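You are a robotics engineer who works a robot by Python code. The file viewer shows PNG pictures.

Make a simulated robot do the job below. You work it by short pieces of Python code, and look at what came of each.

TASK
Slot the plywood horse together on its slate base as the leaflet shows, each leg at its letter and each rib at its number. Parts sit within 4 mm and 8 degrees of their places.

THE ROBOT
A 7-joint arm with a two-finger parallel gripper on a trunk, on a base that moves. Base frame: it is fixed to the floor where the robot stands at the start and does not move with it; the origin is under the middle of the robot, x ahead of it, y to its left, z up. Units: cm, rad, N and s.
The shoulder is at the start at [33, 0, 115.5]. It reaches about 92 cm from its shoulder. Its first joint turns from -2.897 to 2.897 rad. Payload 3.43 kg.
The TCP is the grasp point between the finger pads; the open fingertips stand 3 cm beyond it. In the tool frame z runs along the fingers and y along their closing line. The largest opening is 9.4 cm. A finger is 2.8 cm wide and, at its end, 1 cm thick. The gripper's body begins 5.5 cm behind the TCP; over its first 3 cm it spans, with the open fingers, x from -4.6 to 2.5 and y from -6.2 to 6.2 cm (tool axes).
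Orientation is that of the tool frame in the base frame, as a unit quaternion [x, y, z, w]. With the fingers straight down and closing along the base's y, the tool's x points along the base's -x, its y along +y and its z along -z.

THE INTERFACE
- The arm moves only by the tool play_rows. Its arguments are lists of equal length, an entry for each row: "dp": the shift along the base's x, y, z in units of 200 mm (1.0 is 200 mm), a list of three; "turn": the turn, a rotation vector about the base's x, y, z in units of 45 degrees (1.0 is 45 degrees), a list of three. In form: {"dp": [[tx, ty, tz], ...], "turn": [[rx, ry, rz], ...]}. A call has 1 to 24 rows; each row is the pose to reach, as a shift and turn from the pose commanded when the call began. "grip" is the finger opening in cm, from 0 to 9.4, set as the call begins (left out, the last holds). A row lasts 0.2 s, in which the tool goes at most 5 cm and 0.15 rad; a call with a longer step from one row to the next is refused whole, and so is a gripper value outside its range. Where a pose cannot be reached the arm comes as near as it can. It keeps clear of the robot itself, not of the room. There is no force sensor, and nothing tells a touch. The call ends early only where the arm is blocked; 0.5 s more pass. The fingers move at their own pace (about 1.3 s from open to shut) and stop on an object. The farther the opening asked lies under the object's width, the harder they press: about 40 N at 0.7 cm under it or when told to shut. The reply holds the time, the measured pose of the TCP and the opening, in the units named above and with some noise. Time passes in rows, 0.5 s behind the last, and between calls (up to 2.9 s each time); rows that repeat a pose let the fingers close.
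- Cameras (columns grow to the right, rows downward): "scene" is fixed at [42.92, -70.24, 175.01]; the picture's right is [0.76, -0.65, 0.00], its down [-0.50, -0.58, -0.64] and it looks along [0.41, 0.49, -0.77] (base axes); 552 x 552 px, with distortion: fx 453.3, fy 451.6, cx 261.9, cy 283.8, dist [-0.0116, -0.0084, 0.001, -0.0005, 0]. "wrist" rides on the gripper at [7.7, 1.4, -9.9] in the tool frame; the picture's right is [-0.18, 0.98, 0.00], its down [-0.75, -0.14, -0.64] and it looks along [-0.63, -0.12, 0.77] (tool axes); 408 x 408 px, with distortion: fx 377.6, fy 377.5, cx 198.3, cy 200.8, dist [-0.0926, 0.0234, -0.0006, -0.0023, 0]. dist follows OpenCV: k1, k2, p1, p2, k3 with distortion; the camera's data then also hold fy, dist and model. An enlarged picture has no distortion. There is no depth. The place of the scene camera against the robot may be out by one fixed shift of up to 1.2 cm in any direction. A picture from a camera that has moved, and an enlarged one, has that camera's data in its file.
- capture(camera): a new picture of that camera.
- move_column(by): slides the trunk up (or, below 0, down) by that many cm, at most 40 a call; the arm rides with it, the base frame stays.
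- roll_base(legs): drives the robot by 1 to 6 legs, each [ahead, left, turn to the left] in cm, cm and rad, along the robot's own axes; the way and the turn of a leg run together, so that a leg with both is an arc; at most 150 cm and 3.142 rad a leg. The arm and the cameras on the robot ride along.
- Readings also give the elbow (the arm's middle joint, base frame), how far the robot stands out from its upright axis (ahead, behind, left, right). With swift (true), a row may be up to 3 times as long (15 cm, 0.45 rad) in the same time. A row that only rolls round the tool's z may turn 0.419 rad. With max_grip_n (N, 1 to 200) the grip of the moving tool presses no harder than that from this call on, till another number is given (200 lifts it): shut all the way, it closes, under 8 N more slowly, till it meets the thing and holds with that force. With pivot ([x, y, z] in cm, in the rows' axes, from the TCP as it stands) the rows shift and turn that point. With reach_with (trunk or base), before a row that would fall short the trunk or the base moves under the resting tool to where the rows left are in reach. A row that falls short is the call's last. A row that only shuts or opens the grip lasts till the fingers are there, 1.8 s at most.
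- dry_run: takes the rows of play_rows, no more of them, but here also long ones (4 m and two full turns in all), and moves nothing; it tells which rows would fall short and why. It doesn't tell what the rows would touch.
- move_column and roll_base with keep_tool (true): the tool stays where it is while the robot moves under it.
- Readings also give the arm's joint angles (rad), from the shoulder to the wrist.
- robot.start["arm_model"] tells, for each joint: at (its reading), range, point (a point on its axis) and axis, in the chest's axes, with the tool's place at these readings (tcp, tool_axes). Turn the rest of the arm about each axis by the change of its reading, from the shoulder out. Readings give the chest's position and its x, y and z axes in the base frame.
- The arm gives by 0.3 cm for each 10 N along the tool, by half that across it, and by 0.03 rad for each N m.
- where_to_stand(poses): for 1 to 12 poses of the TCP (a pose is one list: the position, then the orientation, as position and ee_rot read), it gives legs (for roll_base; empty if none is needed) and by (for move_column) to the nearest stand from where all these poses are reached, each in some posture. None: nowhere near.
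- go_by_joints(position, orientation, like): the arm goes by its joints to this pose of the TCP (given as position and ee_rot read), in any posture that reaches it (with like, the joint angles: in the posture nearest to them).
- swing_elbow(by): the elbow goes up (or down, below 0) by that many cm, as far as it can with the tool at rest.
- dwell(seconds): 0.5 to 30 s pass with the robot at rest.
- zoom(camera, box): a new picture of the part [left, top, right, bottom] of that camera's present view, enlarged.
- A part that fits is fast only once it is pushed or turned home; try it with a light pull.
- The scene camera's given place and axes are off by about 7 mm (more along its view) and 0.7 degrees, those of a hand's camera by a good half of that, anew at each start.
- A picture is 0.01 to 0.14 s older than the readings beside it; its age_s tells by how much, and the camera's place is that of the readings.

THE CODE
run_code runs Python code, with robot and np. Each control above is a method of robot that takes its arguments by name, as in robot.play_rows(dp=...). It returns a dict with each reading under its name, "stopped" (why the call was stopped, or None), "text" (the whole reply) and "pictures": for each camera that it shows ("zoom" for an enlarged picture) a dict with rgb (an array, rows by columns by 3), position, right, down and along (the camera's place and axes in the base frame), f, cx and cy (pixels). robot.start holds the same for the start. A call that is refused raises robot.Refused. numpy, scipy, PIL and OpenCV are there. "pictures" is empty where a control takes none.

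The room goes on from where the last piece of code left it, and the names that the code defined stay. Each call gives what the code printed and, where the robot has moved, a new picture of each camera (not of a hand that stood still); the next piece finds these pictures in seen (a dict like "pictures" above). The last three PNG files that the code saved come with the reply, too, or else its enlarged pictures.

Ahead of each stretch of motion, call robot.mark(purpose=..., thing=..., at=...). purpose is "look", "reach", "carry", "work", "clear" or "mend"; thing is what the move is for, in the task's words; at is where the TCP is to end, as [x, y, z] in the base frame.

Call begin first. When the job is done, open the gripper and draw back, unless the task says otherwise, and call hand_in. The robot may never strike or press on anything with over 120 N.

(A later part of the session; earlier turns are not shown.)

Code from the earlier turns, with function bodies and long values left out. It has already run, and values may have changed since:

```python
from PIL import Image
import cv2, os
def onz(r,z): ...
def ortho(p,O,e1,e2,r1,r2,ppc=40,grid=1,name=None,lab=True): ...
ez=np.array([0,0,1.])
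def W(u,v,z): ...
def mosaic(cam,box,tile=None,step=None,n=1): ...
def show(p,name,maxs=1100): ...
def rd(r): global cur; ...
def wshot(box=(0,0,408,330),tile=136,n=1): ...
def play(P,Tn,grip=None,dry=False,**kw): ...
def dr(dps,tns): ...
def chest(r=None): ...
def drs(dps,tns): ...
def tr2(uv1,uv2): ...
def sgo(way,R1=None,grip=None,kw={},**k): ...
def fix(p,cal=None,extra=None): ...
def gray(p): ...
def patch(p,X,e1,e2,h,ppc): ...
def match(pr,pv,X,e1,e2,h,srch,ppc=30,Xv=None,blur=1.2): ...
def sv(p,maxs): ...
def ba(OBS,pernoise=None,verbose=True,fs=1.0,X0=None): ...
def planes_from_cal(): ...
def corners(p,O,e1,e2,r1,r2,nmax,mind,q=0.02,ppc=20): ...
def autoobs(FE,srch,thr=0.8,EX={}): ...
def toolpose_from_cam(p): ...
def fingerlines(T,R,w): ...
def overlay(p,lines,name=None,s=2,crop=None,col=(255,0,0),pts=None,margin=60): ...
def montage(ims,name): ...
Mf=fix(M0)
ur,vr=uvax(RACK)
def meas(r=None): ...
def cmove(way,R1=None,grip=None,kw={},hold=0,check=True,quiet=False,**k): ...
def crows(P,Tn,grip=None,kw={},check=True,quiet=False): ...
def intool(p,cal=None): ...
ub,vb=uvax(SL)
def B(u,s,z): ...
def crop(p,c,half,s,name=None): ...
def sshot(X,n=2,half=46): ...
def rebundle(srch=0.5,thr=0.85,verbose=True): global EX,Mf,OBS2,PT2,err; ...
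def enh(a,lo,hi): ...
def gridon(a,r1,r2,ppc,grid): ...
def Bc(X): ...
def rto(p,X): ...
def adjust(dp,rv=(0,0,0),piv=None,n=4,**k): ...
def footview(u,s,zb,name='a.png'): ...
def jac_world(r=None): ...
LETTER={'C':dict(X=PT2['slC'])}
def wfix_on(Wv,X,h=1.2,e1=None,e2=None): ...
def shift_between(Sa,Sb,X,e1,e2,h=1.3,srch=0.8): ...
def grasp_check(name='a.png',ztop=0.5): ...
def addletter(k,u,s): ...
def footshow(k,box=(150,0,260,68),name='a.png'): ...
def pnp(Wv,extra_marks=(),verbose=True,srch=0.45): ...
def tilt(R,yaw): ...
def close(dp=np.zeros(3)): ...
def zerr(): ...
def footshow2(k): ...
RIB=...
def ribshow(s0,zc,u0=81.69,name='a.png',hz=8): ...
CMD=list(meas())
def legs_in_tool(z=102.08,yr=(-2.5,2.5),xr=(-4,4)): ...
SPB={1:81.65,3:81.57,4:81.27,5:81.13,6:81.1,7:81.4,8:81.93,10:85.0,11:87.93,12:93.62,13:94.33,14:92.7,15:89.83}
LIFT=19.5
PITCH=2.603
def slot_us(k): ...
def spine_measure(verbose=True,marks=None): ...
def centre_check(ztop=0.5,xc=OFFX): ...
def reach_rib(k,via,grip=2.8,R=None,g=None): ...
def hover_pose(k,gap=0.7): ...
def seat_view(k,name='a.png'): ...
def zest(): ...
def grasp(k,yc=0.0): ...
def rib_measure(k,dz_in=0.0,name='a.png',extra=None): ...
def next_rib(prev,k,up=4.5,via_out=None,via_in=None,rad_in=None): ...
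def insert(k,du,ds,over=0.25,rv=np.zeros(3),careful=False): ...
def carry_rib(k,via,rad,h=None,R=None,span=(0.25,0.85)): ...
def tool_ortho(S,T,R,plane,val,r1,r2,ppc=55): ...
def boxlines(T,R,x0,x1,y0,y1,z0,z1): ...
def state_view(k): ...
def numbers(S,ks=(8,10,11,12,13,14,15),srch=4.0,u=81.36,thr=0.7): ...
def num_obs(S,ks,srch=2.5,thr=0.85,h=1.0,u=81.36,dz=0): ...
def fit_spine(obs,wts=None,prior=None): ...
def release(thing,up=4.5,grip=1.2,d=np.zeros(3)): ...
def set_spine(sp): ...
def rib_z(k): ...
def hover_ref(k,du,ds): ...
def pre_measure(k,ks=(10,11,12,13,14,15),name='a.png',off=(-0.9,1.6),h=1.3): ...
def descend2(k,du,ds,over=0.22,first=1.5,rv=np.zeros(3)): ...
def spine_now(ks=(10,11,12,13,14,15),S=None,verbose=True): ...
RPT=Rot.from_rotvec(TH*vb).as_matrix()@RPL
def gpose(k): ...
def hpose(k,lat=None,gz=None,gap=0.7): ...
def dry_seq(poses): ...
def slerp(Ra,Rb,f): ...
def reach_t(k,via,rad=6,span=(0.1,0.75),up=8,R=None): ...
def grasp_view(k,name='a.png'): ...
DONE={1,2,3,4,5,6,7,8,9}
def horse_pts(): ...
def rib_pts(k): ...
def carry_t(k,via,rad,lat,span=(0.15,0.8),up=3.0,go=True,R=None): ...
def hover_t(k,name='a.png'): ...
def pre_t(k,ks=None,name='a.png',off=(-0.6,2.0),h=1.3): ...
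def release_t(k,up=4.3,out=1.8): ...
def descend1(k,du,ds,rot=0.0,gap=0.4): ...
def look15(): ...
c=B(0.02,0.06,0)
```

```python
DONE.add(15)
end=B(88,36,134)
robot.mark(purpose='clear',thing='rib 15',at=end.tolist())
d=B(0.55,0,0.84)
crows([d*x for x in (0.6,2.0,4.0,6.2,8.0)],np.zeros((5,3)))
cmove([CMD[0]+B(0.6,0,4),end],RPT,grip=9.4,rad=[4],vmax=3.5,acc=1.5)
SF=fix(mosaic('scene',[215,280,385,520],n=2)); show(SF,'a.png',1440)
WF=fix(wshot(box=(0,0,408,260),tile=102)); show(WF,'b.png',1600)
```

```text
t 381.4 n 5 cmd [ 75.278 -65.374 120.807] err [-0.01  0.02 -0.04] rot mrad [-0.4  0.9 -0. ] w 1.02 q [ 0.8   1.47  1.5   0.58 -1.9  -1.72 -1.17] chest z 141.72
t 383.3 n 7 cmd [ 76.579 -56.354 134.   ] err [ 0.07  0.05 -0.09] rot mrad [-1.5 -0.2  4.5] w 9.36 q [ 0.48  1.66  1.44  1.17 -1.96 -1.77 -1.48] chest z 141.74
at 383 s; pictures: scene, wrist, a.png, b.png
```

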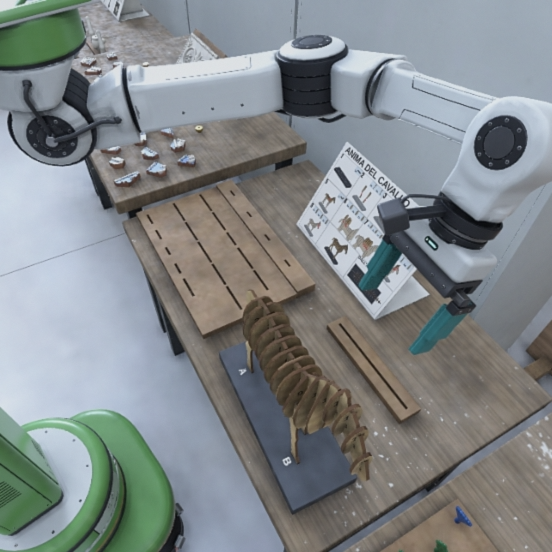

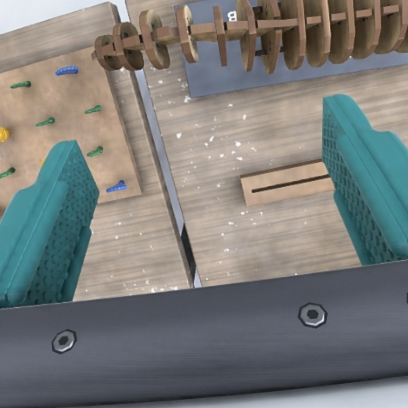

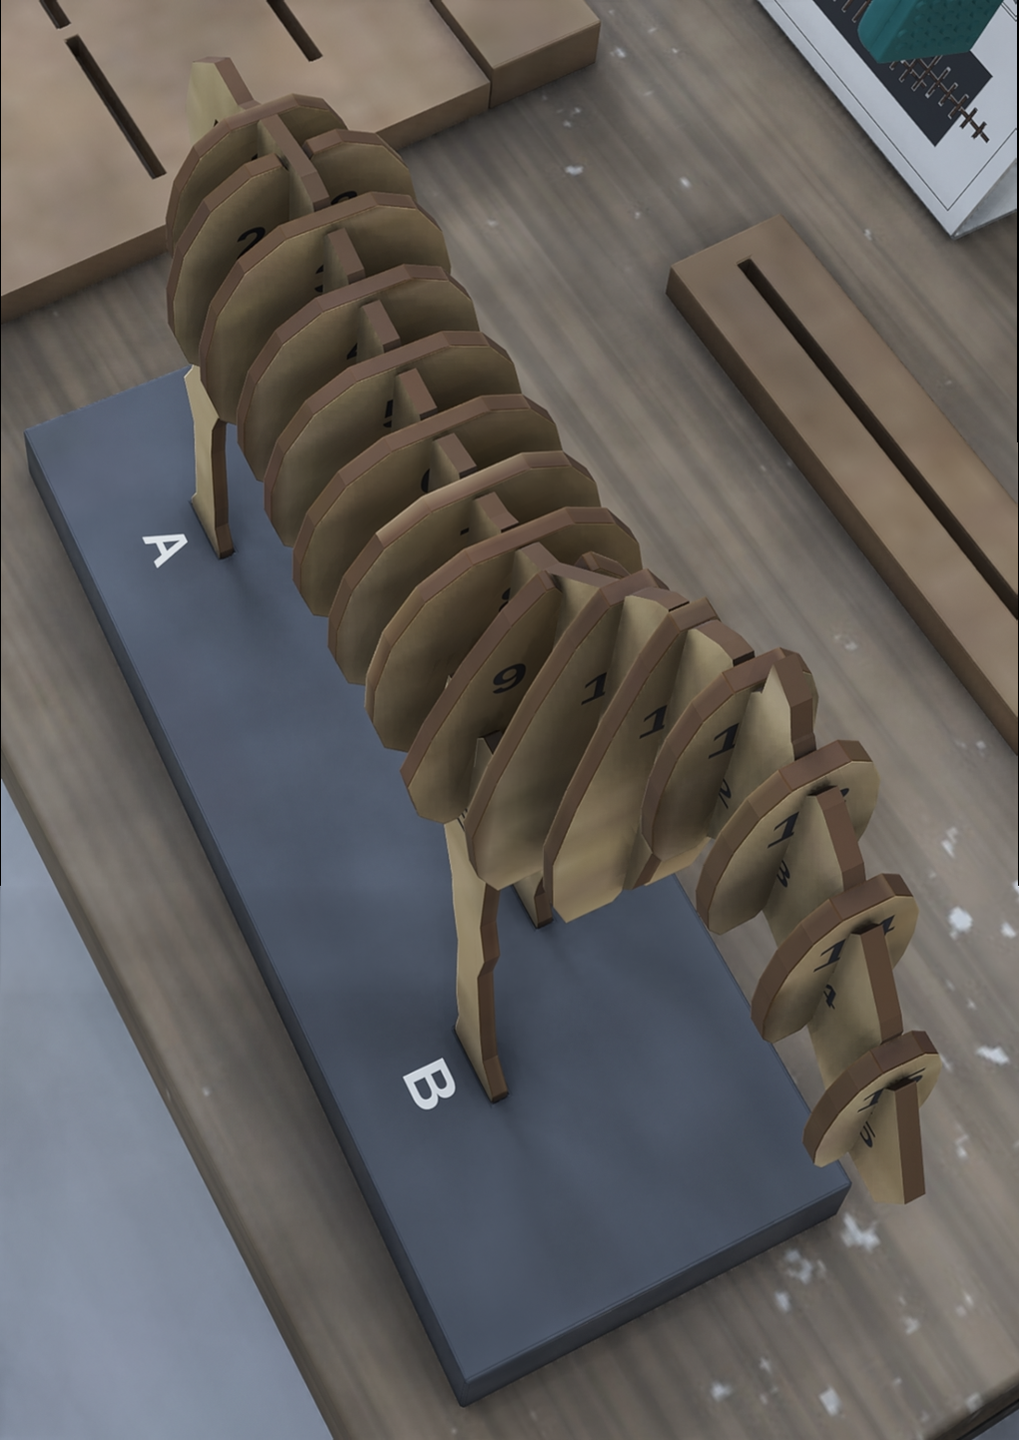

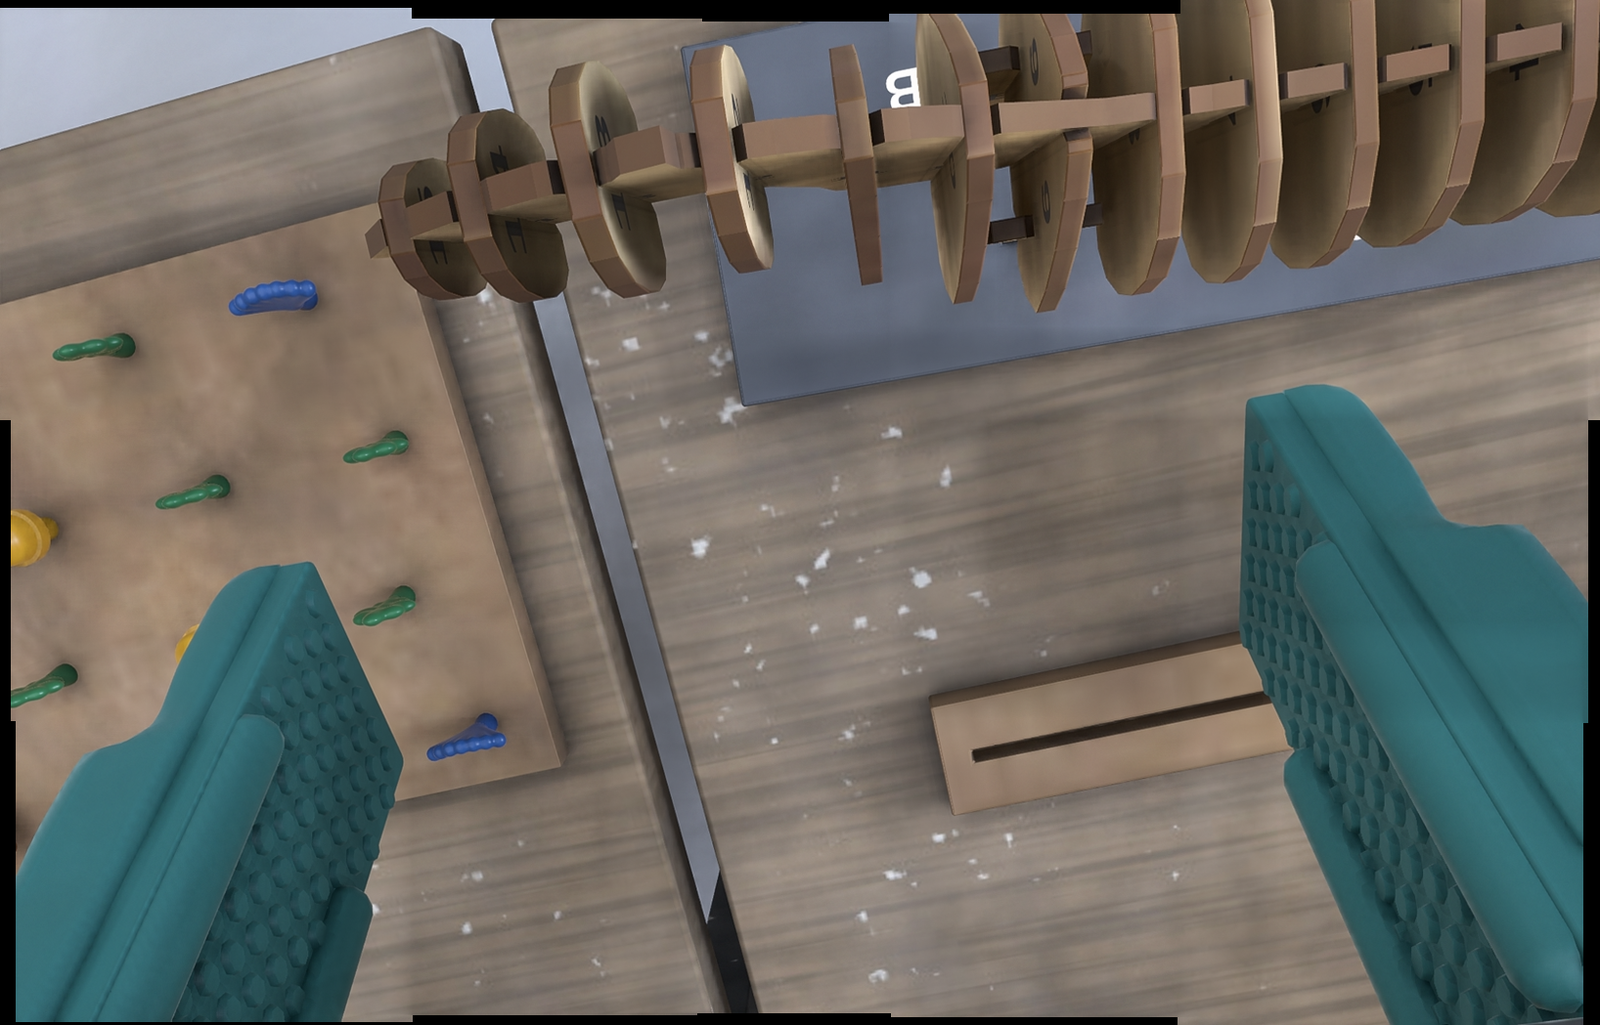

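```python
SF=fix(mosaic('scene',[215,280,385,520],n=3))
# spine: nose and tail patches against the start picture
def spine_feat(S,sg,z,h=1.0,srch=1.5):
    s=8.35+(sg-13.33)*PITCH/2.605
    t,_=patch(Mf,W(105.55,-sg,z),-vr,ez,h,30); X=B(81.36,s,z+LIFT); im,_=patch(S,X,-vb,ez,h+srch,30)
    c=cv2.matchTemplate(cv2.GaussianBlur(im,(0,0),2),cv2.GaussianBlur(t,(0,0),2),cv2.TM_CCOEFF_NORMED); j,i=np.unravel_index(c.argmax(),c.shape); n=(c.shape[0]-1)/2
    P=Bc(onz(rto(S,X-vb*(i-n)/30+ez*(j-n)/30),z+LIFT)); return round(P[0]+0.3,2),round(P[1]-s+8.35,2),round(float(c.max()),2)
for nm,a in dict(n15=(50.45,88.9,0.45,0.8),n14=(47.85,91.8,0.45,0.8),n13=(45.25,93.4,0.45,0.8),n12=(42.65,92.7,0.45,0.8)).items(): print(nm,spine_feat(SF,*a))
ims=[]
for k in range(1,16):
    top={2:106.53,9:109.4}.get(k) or SPB[k]+LIFT+RIB[k][3]-RIB[k][2]; s=8.35+PITCH*(k-1)
    a=ortho(SF,-vb*(s+0.3),ub,ez,(81.69-3.2,81.69+3.2),(top-2.5,top+2),ppc=50,grid=0).copy()
    cv2.line(a,(0,100),(40,100),(255,0,0),1); cv2.line(a,(280,100),(319,100),(255,0,0),1); cv2.line(a,(160,0),(160,25),(255,0,0),1)
    for dz in (-0.4,0.4): cv2.line(a,(0,int(100+dz*50)),(15,int(100+dz*50)),(0,255,255),1)
    for x in range(40,280,12): a[100,x:x+3]=(255,0,0)
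    cv2.putText(a,str(k),(4,20),0,0.7,(255,255,0),2); ims.append(np.pad(a,((0,4),(0,4),(0,0))))
Image.fromarray(np.vstack([np.hstack(ims[i*5:i*5+5]) for i in range(3)])).save('a.png')
a=ortho(SF,ub*81.39,-vb,ez,(0,14),(96,110),ppc=50,grid=1); b=ortho(Mf,ur*105.55,-vr,ez,(13.33-8.35,13.33-8.35+14),(96-LIFT,110-LIFT),ppc=50,grid=1)
montage([a,b],'b.png')
a=ortho(SF,ub*79.22,-vb,ez,(4,14),(78,92),ppc=50,grid=1); b=ortho(SF,ub*79.2,-vb,ez,(27,36),(78,92),ppc=50,grid=1); c=ortho(SF,ub*83.57,-vb,ez,(23,32),(78,92),ppc=50,grid=1)
montage([a,b,c],'c.png')
```

```text
n15 (np.float64(81.5), np.float64(8.38), 0.78)
n14 (np.float64(81.52), np.float64(8.35), 0.93)
n13 (np.float64(81.54), np.float64(8.38), 0.86)
n12 (np.float64(81.57), np.float64(8.4), 0.82)
at 383 s; pictures: a.png, b.png, c.png
```

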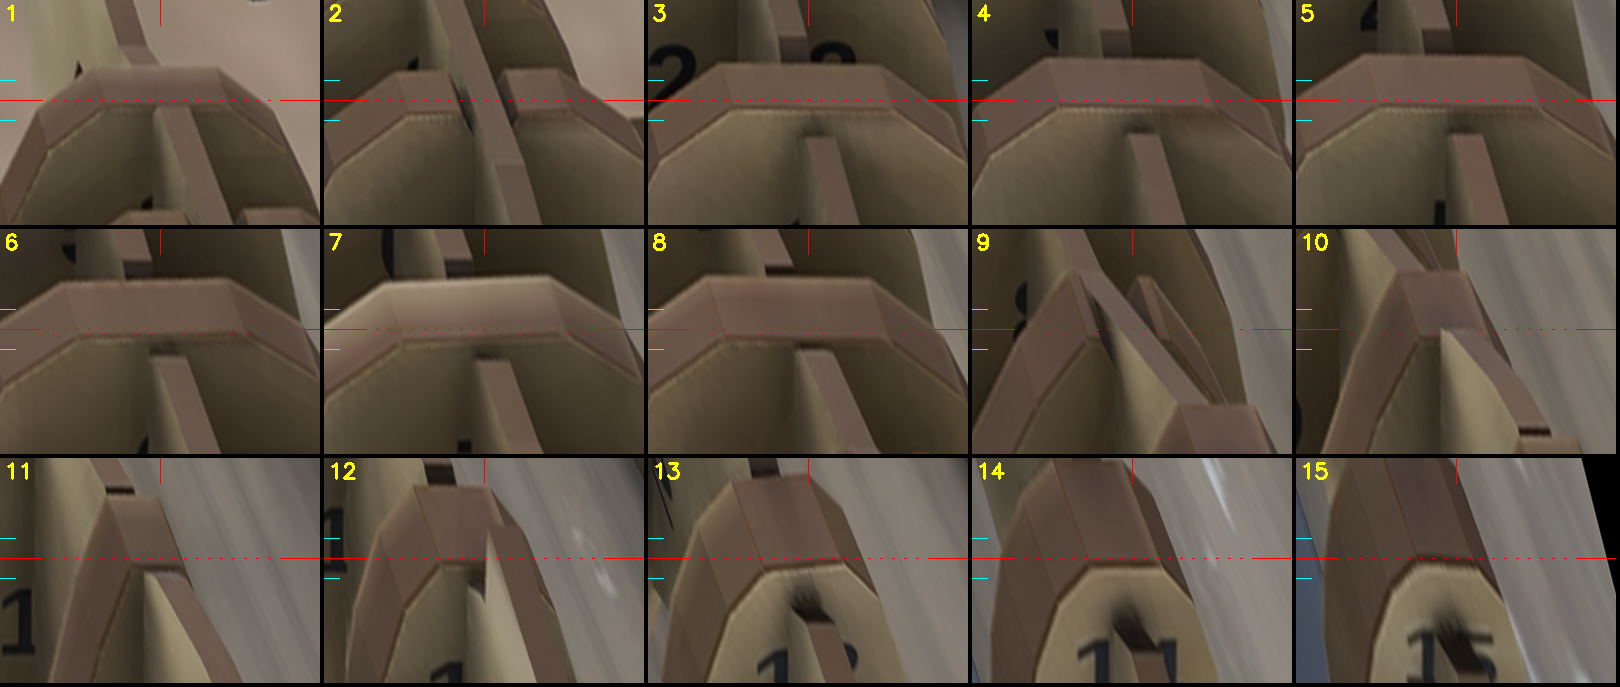

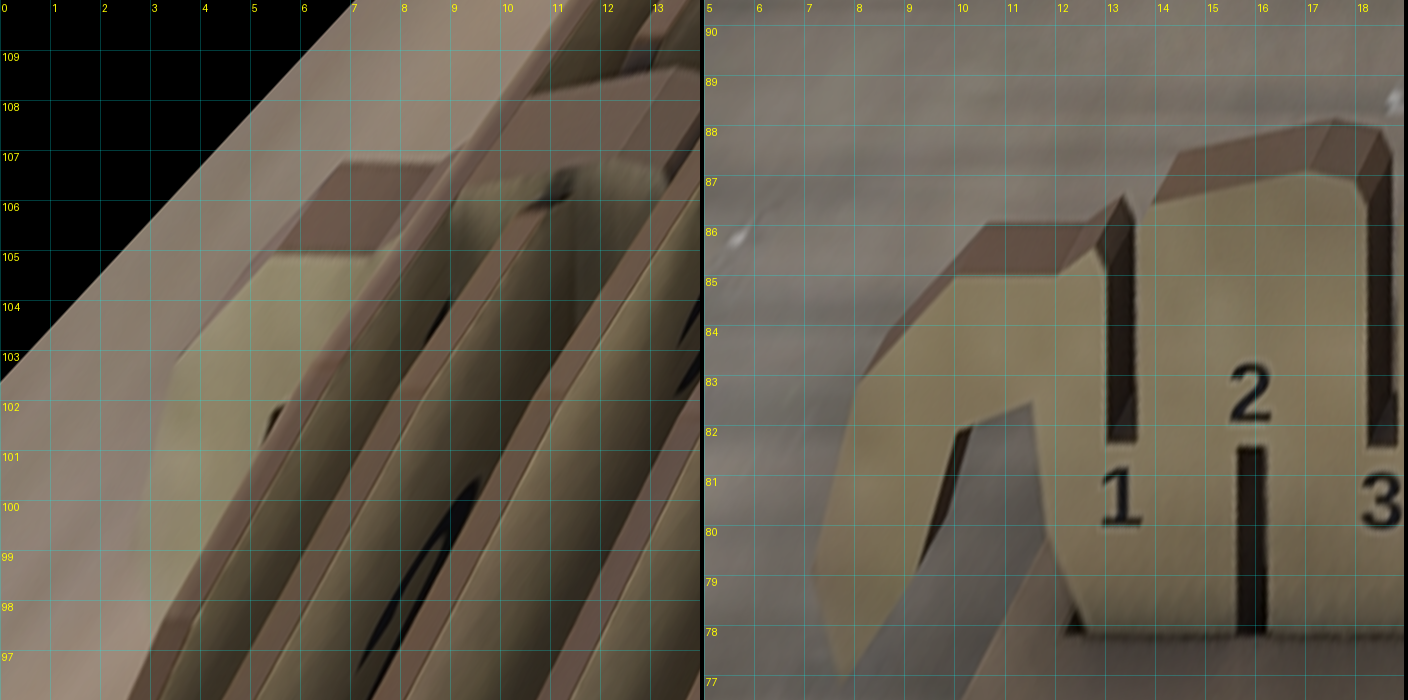

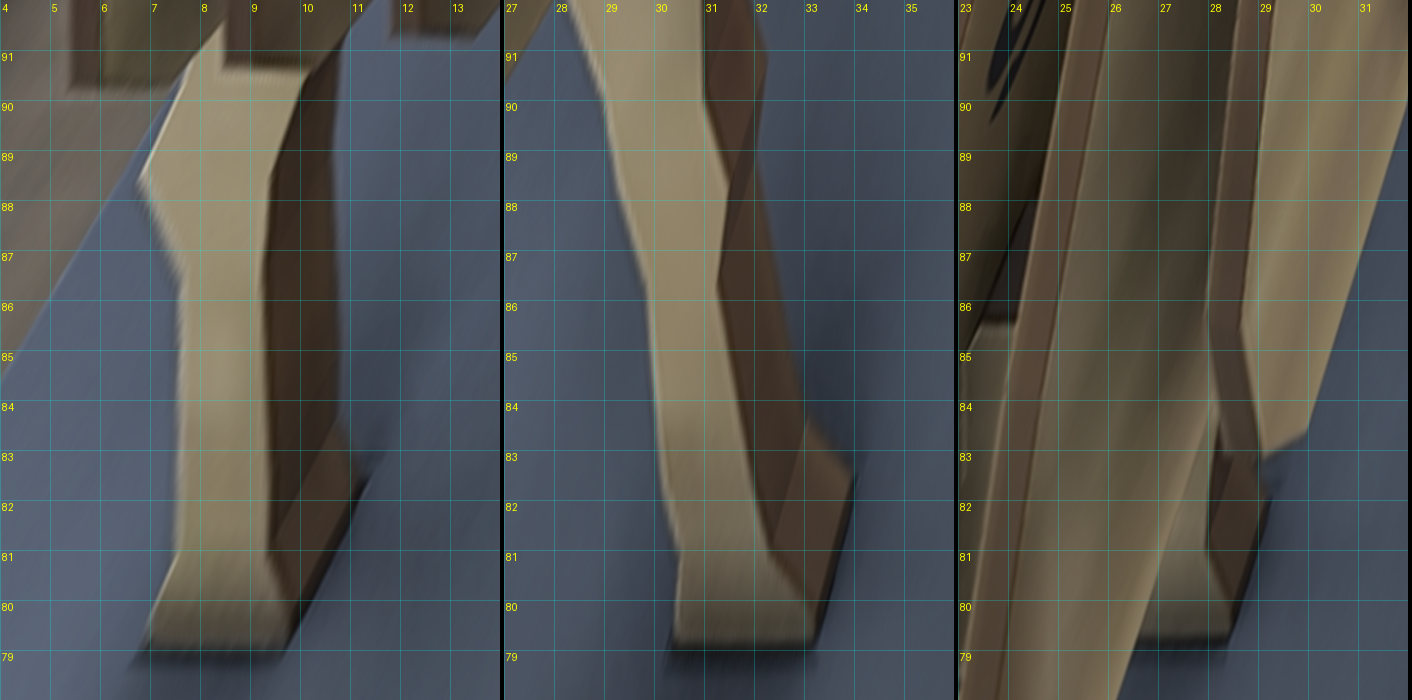

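```python
now=robot.capture(camera='scene')['pictures']['scene']['rgb'].astype(np.float32); st0=robot.start['pictures']['scene']['rgb'].astype(np.float32)
df=np.abs(cv2.GaussianBlur(now,(0,0),1)*st0.mean()/now.mean()-cv2.GaussianBlur(st0,(0,0),1)).max(2)
montage([st0.astype(np.uint8),now.astype(np.uint8),np.dstack([(df*4).clip(0,255).astype(np.uint8)]*3)],'a.png')
for nm,X in dict(A=LETTER['A']['X'],B=LETTER['B']['X']).items():
    t,_=patch(Mf,X,ub,vb,1.5,30); im,_=patch(SF,X,ub,vb,2.5,30); c=cv2.matchTemplate(im,t,cv2.TM_CCOEFF_NORMED); j,i=np.unravel_index(c.argmax(),c.shape)
    print('slate letter',nm,'shift',round((i-30)/30,2),round((j-30)/30,2),round(float(c.max()),2))
print('width',cur['width'],'tcp',Bc(meas()[0]))
```

```text
slate letter A shift 0.0 0.0 0.98
slate letter B shift 0.0 0.0 0.99
width 9.36 tcp [ 88.057  35.935 133.907]
at 383 s; pictures: a.png
```

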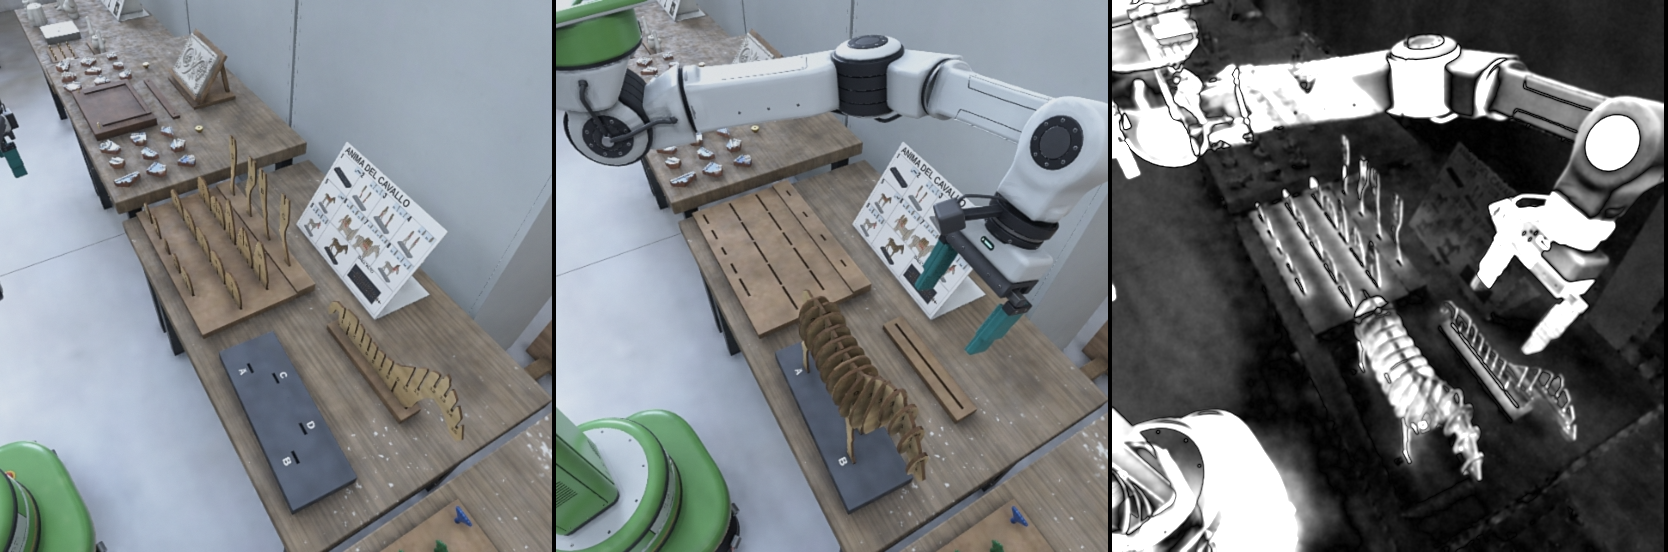

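Request:
hand_in()

```text
Handed in.
```

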